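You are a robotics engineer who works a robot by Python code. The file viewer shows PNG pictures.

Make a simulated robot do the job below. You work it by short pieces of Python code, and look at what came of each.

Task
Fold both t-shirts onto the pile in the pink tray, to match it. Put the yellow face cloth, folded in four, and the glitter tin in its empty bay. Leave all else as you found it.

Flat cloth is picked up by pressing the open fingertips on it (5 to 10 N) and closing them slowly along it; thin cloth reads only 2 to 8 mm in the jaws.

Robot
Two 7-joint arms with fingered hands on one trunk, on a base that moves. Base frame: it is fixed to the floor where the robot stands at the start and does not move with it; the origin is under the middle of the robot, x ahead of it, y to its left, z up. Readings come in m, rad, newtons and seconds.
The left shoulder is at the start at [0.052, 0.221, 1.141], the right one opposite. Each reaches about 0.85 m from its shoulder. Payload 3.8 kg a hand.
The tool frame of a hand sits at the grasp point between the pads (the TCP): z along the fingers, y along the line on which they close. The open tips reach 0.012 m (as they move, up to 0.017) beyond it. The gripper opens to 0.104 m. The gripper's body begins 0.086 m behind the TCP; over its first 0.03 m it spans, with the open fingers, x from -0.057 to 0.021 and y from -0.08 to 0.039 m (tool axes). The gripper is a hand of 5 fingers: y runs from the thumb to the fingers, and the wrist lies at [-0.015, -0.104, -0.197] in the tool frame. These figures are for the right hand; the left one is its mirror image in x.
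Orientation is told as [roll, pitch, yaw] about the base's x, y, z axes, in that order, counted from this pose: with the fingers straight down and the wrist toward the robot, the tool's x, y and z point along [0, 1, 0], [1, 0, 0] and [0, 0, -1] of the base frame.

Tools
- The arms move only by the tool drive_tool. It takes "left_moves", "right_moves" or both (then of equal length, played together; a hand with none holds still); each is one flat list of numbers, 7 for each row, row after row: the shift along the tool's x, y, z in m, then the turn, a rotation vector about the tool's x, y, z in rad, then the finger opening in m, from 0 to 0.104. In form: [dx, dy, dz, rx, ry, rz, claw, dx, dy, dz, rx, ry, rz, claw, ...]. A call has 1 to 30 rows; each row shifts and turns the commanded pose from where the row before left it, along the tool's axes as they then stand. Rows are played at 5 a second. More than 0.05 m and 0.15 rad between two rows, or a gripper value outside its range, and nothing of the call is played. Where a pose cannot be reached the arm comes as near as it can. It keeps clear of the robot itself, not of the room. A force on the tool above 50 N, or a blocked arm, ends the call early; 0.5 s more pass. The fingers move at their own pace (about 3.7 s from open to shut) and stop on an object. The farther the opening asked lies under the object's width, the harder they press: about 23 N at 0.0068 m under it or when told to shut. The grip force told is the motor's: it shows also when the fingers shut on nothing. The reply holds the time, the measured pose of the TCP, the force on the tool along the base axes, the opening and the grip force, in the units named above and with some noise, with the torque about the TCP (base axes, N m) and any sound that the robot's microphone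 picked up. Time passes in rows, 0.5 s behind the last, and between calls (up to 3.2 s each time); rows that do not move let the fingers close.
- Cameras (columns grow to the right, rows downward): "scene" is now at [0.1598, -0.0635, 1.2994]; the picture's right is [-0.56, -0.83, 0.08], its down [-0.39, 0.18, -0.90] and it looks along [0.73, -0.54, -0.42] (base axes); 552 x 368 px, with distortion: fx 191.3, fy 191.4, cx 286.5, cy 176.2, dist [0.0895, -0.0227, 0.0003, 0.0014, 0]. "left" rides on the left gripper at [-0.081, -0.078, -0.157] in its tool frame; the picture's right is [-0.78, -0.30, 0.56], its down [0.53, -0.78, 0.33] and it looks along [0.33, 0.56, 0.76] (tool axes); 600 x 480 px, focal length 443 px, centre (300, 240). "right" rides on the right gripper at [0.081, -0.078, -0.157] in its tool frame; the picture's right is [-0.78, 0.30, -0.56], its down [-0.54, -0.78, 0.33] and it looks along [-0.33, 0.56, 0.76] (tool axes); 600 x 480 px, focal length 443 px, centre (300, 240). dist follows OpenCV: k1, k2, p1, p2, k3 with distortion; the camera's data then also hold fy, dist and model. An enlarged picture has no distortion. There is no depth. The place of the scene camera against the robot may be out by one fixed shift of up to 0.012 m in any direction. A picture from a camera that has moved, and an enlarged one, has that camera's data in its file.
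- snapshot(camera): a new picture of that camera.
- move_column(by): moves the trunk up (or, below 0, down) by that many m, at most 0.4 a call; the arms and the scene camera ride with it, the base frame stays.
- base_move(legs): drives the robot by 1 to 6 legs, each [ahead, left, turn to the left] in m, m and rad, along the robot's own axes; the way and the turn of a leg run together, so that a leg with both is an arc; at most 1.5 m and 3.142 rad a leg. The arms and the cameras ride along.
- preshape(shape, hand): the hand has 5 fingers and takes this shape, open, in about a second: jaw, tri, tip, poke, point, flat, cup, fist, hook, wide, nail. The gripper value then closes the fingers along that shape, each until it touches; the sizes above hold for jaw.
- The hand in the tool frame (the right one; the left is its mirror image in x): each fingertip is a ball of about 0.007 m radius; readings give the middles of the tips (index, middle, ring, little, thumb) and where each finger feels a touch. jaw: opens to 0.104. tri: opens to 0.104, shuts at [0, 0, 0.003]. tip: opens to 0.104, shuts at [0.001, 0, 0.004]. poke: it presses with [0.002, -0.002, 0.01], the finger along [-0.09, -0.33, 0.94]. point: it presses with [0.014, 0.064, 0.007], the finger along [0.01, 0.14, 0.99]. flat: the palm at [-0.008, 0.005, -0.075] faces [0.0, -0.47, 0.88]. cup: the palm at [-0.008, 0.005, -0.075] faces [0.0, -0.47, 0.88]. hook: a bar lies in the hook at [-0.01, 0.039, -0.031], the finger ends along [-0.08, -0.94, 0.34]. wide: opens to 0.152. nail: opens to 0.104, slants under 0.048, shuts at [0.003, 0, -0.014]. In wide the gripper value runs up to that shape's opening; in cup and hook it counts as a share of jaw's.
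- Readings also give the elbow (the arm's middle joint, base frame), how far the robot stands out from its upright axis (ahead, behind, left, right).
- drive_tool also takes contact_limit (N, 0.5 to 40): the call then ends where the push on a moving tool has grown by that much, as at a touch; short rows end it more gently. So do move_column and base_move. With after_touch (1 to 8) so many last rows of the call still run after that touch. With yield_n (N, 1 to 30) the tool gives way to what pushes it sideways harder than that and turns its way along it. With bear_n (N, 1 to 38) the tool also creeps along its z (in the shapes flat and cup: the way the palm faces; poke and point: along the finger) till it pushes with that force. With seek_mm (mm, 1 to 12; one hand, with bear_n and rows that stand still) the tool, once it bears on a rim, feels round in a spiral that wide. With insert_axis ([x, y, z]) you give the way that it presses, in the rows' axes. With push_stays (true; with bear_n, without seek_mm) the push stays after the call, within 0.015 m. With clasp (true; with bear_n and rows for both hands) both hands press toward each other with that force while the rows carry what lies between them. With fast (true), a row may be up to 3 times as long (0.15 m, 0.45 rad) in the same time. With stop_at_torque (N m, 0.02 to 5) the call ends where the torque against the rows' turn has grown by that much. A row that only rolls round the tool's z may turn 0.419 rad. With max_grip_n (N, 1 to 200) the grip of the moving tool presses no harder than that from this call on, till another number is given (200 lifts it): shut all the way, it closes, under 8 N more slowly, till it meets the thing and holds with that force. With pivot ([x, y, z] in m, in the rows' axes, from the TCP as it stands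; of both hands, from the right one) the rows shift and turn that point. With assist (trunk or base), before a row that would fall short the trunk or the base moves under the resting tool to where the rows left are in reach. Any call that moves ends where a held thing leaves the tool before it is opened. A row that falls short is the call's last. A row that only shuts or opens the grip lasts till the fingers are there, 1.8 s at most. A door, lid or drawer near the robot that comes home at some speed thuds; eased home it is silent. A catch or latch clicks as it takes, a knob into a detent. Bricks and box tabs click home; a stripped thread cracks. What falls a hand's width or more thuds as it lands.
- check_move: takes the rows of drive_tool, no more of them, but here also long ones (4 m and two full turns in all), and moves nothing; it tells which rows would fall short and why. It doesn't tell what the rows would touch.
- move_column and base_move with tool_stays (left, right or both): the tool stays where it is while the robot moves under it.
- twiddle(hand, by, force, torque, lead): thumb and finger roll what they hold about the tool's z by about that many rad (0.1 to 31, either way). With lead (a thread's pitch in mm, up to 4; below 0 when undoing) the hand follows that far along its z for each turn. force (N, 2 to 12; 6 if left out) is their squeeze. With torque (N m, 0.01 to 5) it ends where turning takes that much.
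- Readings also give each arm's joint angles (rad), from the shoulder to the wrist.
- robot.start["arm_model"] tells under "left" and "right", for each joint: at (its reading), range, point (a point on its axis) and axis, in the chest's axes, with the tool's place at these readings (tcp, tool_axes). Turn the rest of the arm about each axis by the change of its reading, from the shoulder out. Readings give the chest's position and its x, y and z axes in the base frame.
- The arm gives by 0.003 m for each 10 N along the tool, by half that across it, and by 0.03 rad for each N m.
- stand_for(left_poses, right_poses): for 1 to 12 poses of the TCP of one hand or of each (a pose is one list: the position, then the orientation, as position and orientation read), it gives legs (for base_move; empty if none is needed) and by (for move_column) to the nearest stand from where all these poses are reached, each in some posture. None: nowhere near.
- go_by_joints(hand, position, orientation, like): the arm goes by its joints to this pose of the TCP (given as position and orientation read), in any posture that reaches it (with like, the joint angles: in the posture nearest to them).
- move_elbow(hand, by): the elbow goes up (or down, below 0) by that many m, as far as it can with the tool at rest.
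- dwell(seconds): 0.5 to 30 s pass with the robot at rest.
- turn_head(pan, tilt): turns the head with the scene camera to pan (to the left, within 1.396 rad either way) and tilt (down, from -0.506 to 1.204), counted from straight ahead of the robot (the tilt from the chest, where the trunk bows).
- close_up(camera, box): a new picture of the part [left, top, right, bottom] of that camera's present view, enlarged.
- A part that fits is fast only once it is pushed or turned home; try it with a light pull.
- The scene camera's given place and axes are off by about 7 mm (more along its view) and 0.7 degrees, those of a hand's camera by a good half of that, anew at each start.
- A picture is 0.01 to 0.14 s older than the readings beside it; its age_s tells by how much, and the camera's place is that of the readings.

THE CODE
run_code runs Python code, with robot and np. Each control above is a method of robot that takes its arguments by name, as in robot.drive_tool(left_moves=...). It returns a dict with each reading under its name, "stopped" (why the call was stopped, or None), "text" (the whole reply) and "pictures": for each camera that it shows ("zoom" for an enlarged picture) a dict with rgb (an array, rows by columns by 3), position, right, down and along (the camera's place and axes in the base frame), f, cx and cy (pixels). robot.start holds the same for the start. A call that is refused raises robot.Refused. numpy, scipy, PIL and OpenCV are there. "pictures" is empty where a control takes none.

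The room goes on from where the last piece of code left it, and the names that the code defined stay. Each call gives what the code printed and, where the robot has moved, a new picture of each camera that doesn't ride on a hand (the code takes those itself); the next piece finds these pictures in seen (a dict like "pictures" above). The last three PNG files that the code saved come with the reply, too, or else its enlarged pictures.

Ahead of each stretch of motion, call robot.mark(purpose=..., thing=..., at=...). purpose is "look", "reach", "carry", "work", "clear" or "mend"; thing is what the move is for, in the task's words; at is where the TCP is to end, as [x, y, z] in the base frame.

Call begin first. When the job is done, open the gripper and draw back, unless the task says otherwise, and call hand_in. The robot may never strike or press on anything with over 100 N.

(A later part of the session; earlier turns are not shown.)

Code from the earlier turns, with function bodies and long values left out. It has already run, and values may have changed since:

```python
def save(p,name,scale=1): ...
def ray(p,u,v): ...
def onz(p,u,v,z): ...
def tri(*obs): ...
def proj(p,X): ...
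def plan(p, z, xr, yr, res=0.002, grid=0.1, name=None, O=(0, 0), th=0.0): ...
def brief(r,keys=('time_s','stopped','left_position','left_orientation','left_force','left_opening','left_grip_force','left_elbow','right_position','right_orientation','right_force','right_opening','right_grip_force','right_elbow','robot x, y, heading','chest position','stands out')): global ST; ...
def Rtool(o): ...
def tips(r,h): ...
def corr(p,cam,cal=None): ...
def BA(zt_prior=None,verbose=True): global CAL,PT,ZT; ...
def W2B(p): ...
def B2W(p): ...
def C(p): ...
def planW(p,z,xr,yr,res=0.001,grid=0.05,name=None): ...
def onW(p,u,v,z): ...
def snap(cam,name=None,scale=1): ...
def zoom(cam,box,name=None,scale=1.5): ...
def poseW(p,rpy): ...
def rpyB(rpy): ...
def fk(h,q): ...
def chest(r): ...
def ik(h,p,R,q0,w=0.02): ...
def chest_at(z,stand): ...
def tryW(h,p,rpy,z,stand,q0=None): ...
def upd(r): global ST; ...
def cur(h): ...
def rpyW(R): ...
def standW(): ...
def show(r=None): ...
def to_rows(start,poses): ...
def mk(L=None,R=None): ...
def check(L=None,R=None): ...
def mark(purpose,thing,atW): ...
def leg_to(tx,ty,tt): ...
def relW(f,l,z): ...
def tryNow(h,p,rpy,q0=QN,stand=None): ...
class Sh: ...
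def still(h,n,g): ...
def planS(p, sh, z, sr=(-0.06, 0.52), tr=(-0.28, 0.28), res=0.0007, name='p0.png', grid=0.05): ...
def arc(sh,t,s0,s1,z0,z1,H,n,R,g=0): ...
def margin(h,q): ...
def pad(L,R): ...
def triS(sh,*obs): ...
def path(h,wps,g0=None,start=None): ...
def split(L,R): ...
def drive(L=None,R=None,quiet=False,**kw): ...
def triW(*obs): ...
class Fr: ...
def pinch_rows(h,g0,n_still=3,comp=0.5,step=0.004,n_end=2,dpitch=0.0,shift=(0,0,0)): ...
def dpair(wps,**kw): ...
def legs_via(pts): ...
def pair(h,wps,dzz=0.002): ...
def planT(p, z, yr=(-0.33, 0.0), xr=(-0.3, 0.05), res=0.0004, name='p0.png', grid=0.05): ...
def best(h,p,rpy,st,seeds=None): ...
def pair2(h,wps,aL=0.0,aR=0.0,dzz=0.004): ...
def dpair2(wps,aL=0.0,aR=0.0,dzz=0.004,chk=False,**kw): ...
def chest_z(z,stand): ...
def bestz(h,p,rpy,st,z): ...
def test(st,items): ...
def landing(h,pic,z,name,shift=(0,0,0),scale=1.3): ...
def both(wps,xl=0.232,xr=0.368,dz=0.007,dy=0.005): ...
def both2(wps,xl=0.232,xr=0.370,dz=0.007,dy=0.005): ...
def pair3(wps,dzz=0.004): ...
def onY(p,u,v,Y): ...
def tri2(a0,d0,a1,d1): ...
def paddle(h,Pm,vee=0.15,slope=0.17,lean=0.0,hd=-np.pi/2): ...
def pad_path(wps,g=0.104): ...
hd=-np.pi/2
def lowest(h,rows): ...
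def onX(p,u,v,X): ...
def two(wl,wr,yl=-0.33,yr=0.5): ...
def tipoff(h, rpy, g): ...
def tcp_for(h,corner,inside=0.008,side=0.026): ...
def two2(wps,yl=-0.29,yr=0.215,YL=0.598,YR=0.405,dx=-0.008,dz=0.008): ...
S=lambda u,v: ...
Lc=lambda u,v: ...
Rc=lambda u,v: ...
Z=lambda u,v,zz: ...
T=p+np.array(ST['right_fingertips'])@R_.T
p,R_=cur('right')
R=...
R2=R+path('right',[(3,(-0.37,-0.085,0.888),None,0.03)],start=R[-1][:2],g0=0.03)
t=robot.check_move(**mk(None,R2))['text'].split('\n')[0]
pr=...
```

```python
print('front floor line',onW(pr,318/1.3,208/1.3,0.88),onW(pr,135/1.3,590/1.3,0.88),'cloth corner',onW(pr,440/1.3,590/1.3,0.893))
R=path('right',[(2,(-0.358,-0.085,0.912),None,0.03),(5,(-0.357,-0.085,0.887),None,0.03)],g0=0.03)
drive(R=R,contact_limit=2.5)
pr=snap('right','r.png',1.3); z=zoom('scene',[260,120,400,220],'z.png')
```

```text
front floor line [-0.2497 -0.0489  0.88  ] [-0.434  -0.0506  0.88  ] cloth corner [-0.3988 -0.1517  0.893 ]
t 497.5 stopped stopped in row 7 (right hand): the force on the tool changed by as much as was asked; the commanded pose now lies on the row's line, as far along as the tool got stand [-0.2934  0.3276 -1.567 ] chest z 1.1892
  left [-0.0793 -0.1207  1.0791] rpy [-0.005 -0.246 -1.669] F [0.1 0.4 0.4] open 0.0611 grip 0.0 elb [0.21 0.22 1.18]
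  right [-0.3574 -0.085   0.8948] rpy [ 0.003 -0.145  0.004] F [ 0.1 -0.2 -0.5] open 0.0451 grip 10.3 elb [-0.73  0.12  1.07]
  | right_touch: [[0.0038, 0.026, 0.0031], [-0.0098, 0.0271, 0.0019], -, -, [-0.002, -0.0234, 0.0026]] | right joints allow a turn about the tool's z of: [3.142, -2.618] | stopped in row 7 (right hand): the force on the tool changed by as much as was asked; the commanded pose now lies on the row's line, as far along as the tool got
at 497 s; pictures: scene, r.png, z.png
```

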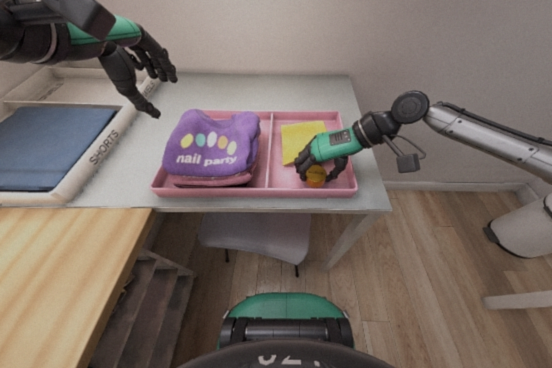

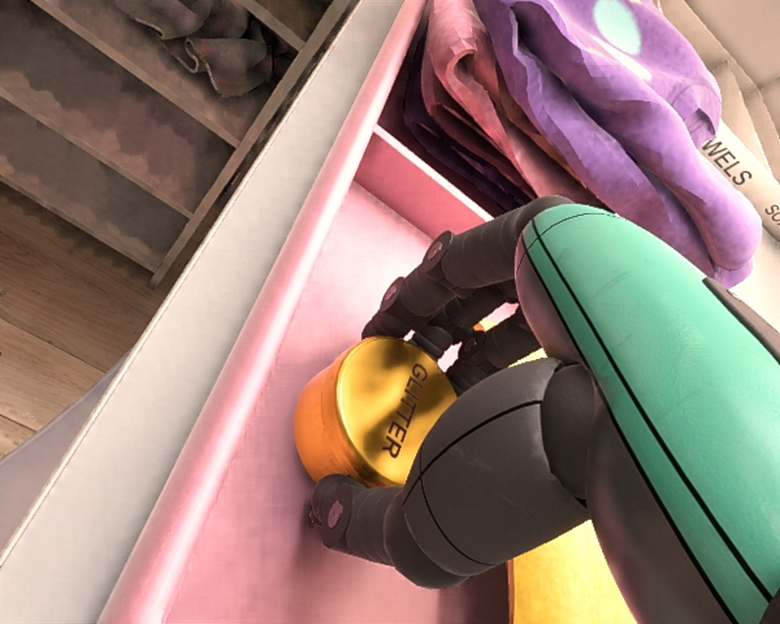

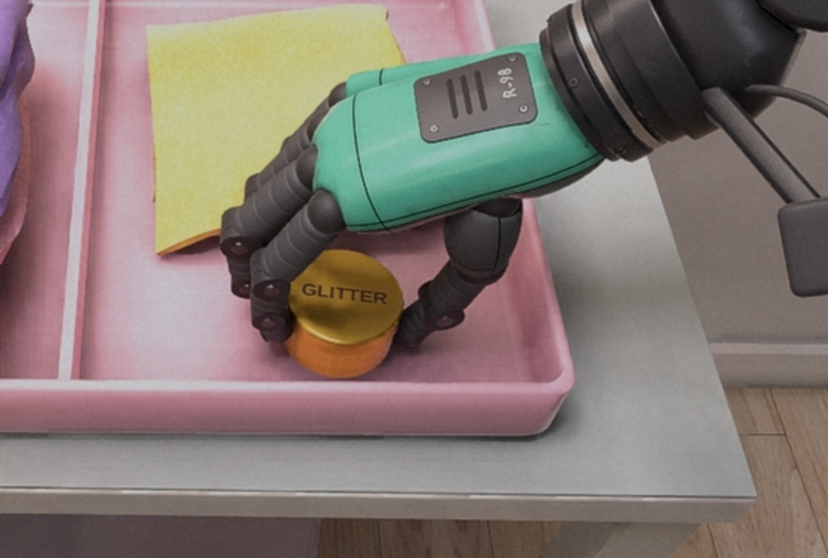

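```python
mark('clear','glitter tin',(-0.45,-0.12,1.03))
R=path('right',[(1,None,None,0.056),(3,None,None,0.062),(3,(-0.358,-0.085,0.95),None,0.064),(4,(-0.45,-0.12,1.03),[0,-0.14,hd+1.5],0.07)],g0=0.048)
drive(R=R)
pr=snap('right','r.png',1.3); z=zoom('scene',[140,90,370,215],'z.png',2); pl=snap('left','l.png',1.3)
```

```text
t 501.0 stopped None stand [-0.2933  0.3277 -1.567 ] chest z 1.1891
  left [-0.0794 -0.1204  1.0793] rpy [-0.005 -0.246 -1.669] F [-0.2  0.3  0.5] open 0.0611 grip 0.0 elb [0.21 0.22 1.18]
  right [-0.4505 -0.1197  1.0305] rpy [-0.003 -0.136 -0.061] F [-0.2 -0.2  0. ] open 0.0703 grip 0.1 elb [-0.76  0.14  1.13]
  | right joints allow a turn about the tool's z of: [3.491, -2.443]
at 501 s; pictures: scene, r.png, z.png, l.png
```

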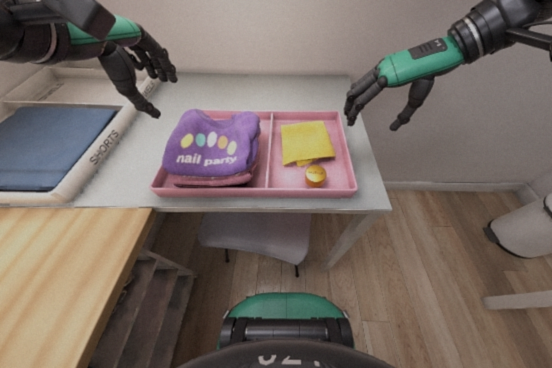

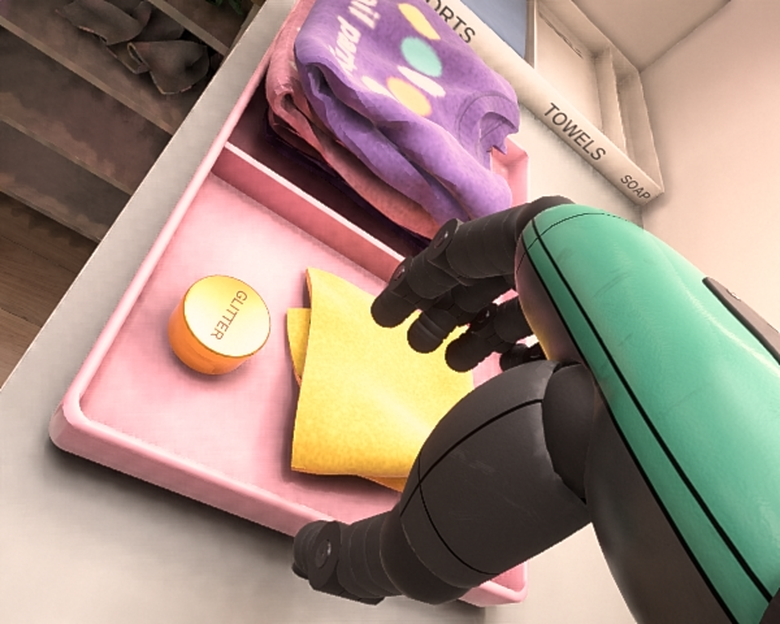

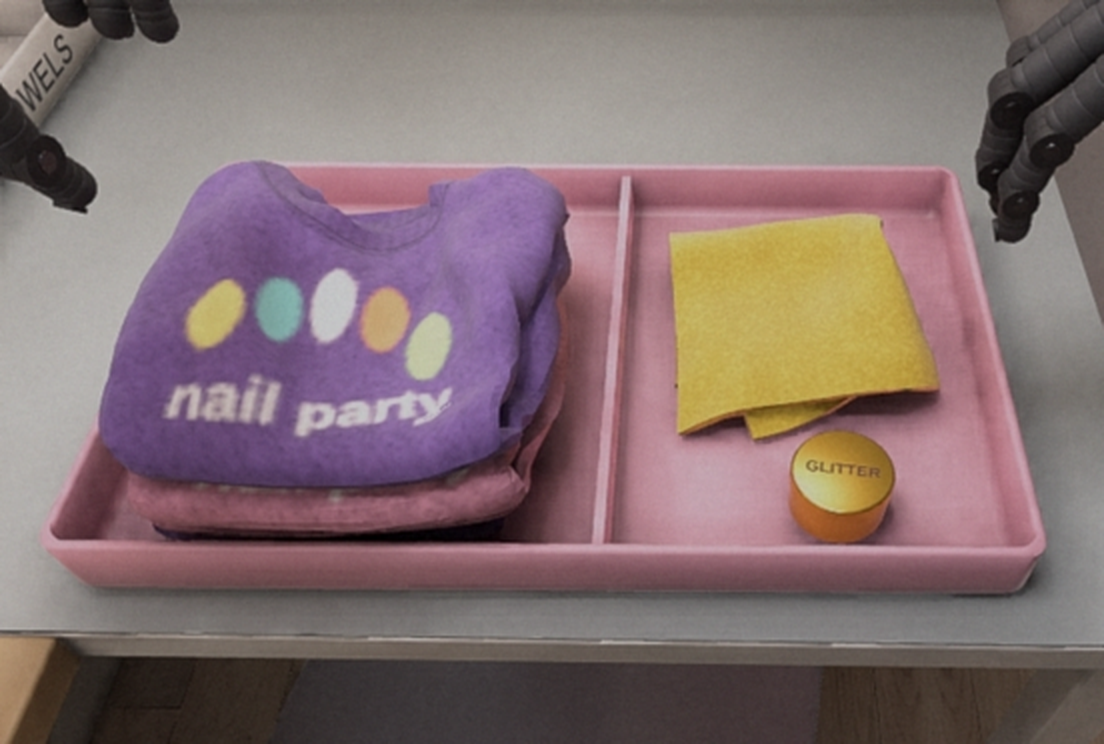

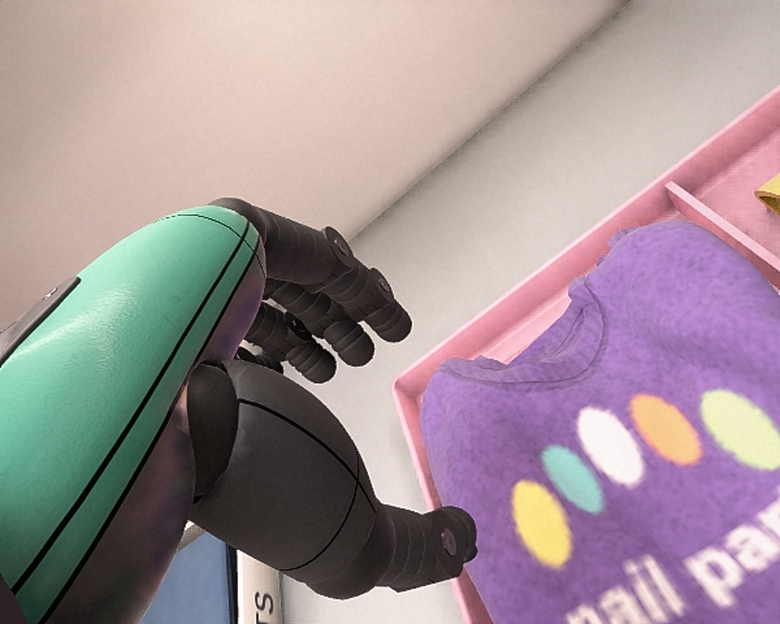

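```python
zr=zoom('right',[190,0,420,190],'r.png',1.6); zr2=zoom('right',[190,190,400,390],'r2.png',1.4)
planT(z,0.962,name='p0.png',xr=(-0.3,0.05),yr=(-0.3,0.0))
```

```text
at 501 s; pictures: r.png, r2.png, p0.png
```

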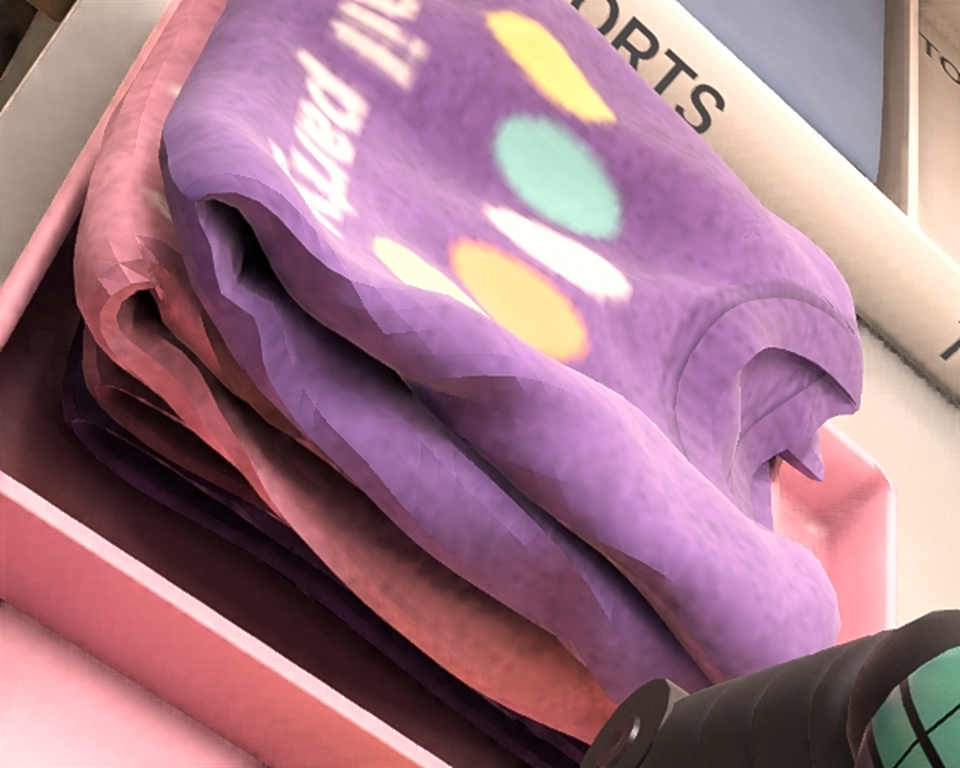

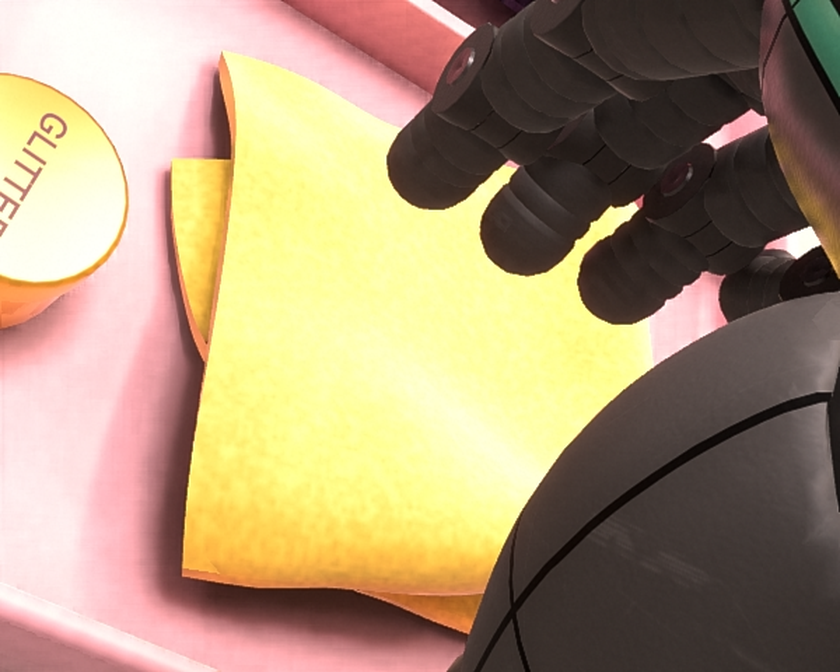

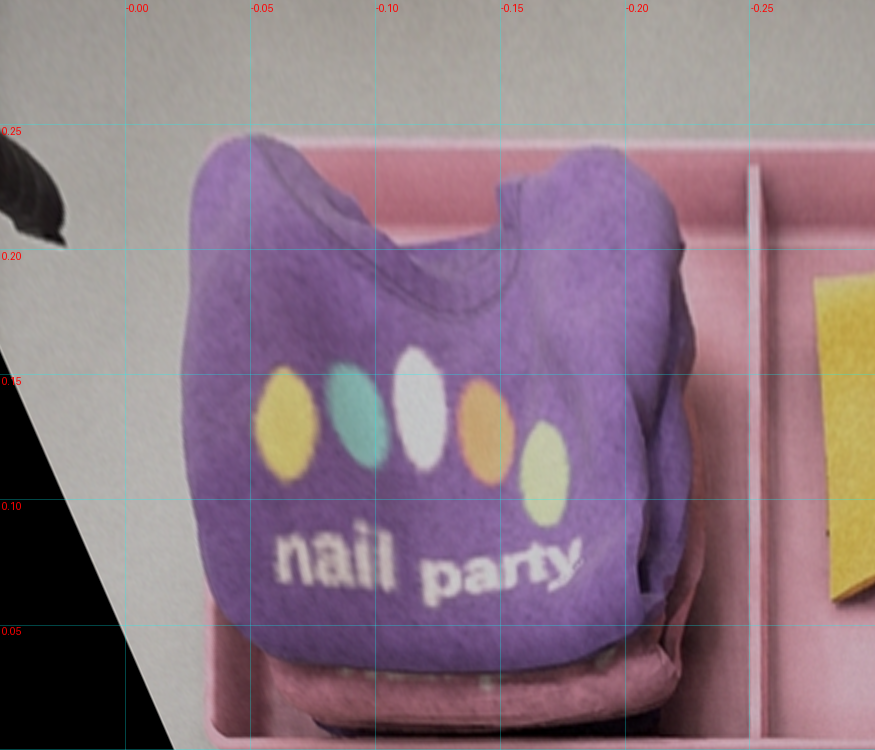

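```python
mark('clear','pink tray',(-0.58,-0.03,1.1))
L=path('left',[(7,(0.0,-0.03,1.13),[0,-0.15,hd-0.15],0.1)])
R=path('right',[(7,(-0.58,-0.03,1.11),[0,-0.15,hd+0.6],0.1)])
t=robot.check_move(**mk(L,R))['text'].split('\n')[0]; print(t)
if t.startswith('every'):
    drive(L=L,R=R)
    p=snap('scene','s.png',2); z=zoom('scene',[140,90,370,215],'z.png',1.6)
```

```text
every row is in reach
t 503.1 stopped None stand [-0.2933  0.3275 -1.567 ] chest z 1.1891
  left [-0.0004 -0.03    1.1301] rpy [-0.004 -0.154 -1.716] F [-0.1  0.3  0.8] open 0.0992 grip 0.0 elb [0.21 0.36 1.21]
  right [-0.5786 -0.0291  1.11  ] rpy [ 0.003 -0.152 -0.977] F [ 0.1 -0.2  0. ] open 0.0951 grip 0.1 elb [-0.78  0.38  1.26]
  | left joints allow a turn about the tool's z of: [3.665, 0.0] | right joints allow a turn about the tool's z of: [0.349, -1.92]
at 503 s; pictures: scene, s.png, z.png
```

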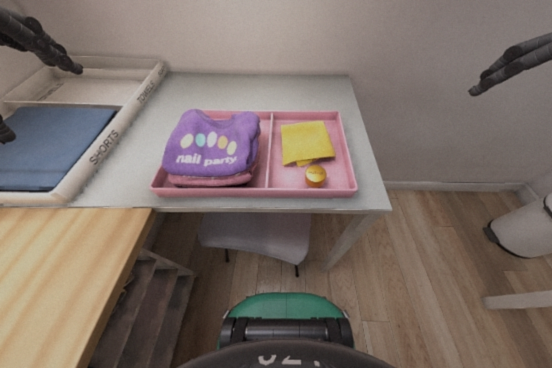

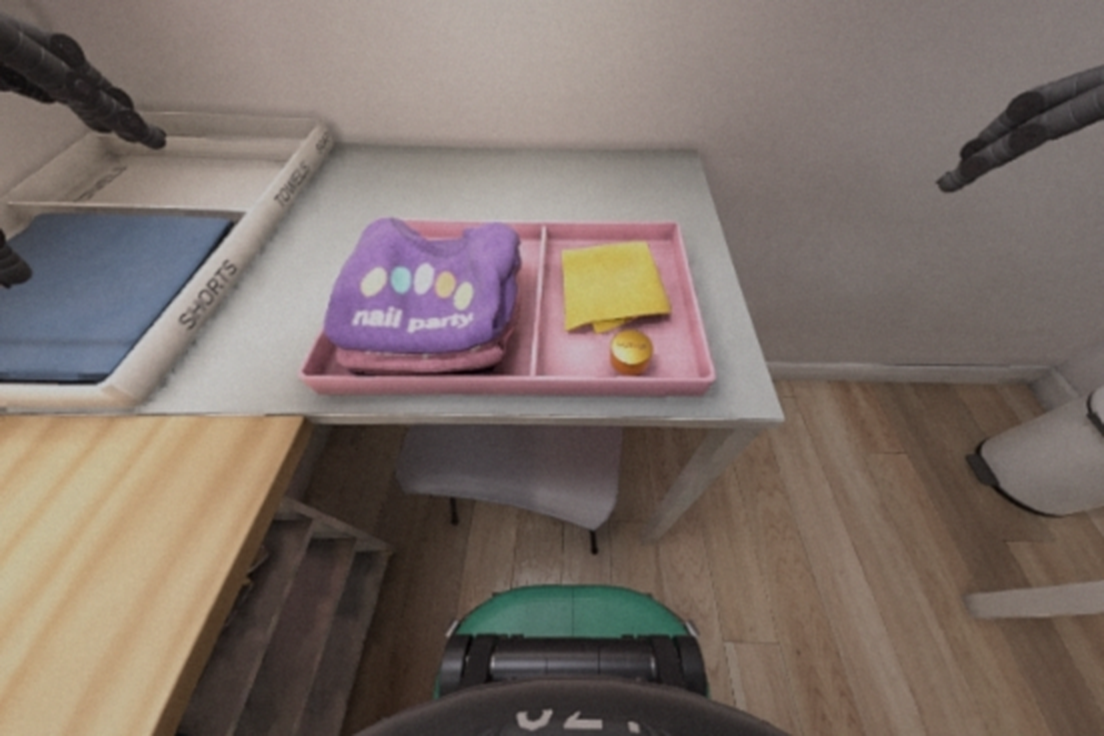

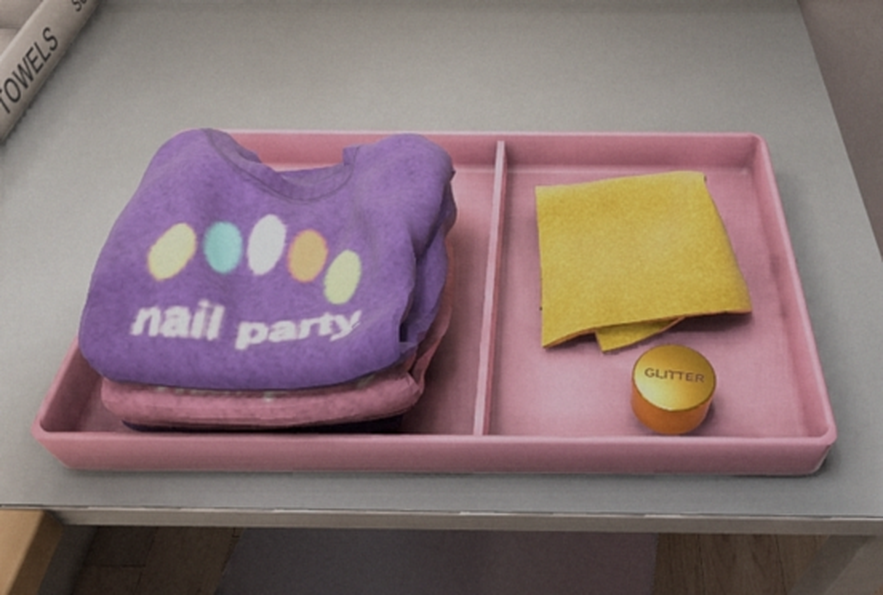

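Request:
hand_in()

```text
Handed in.
```

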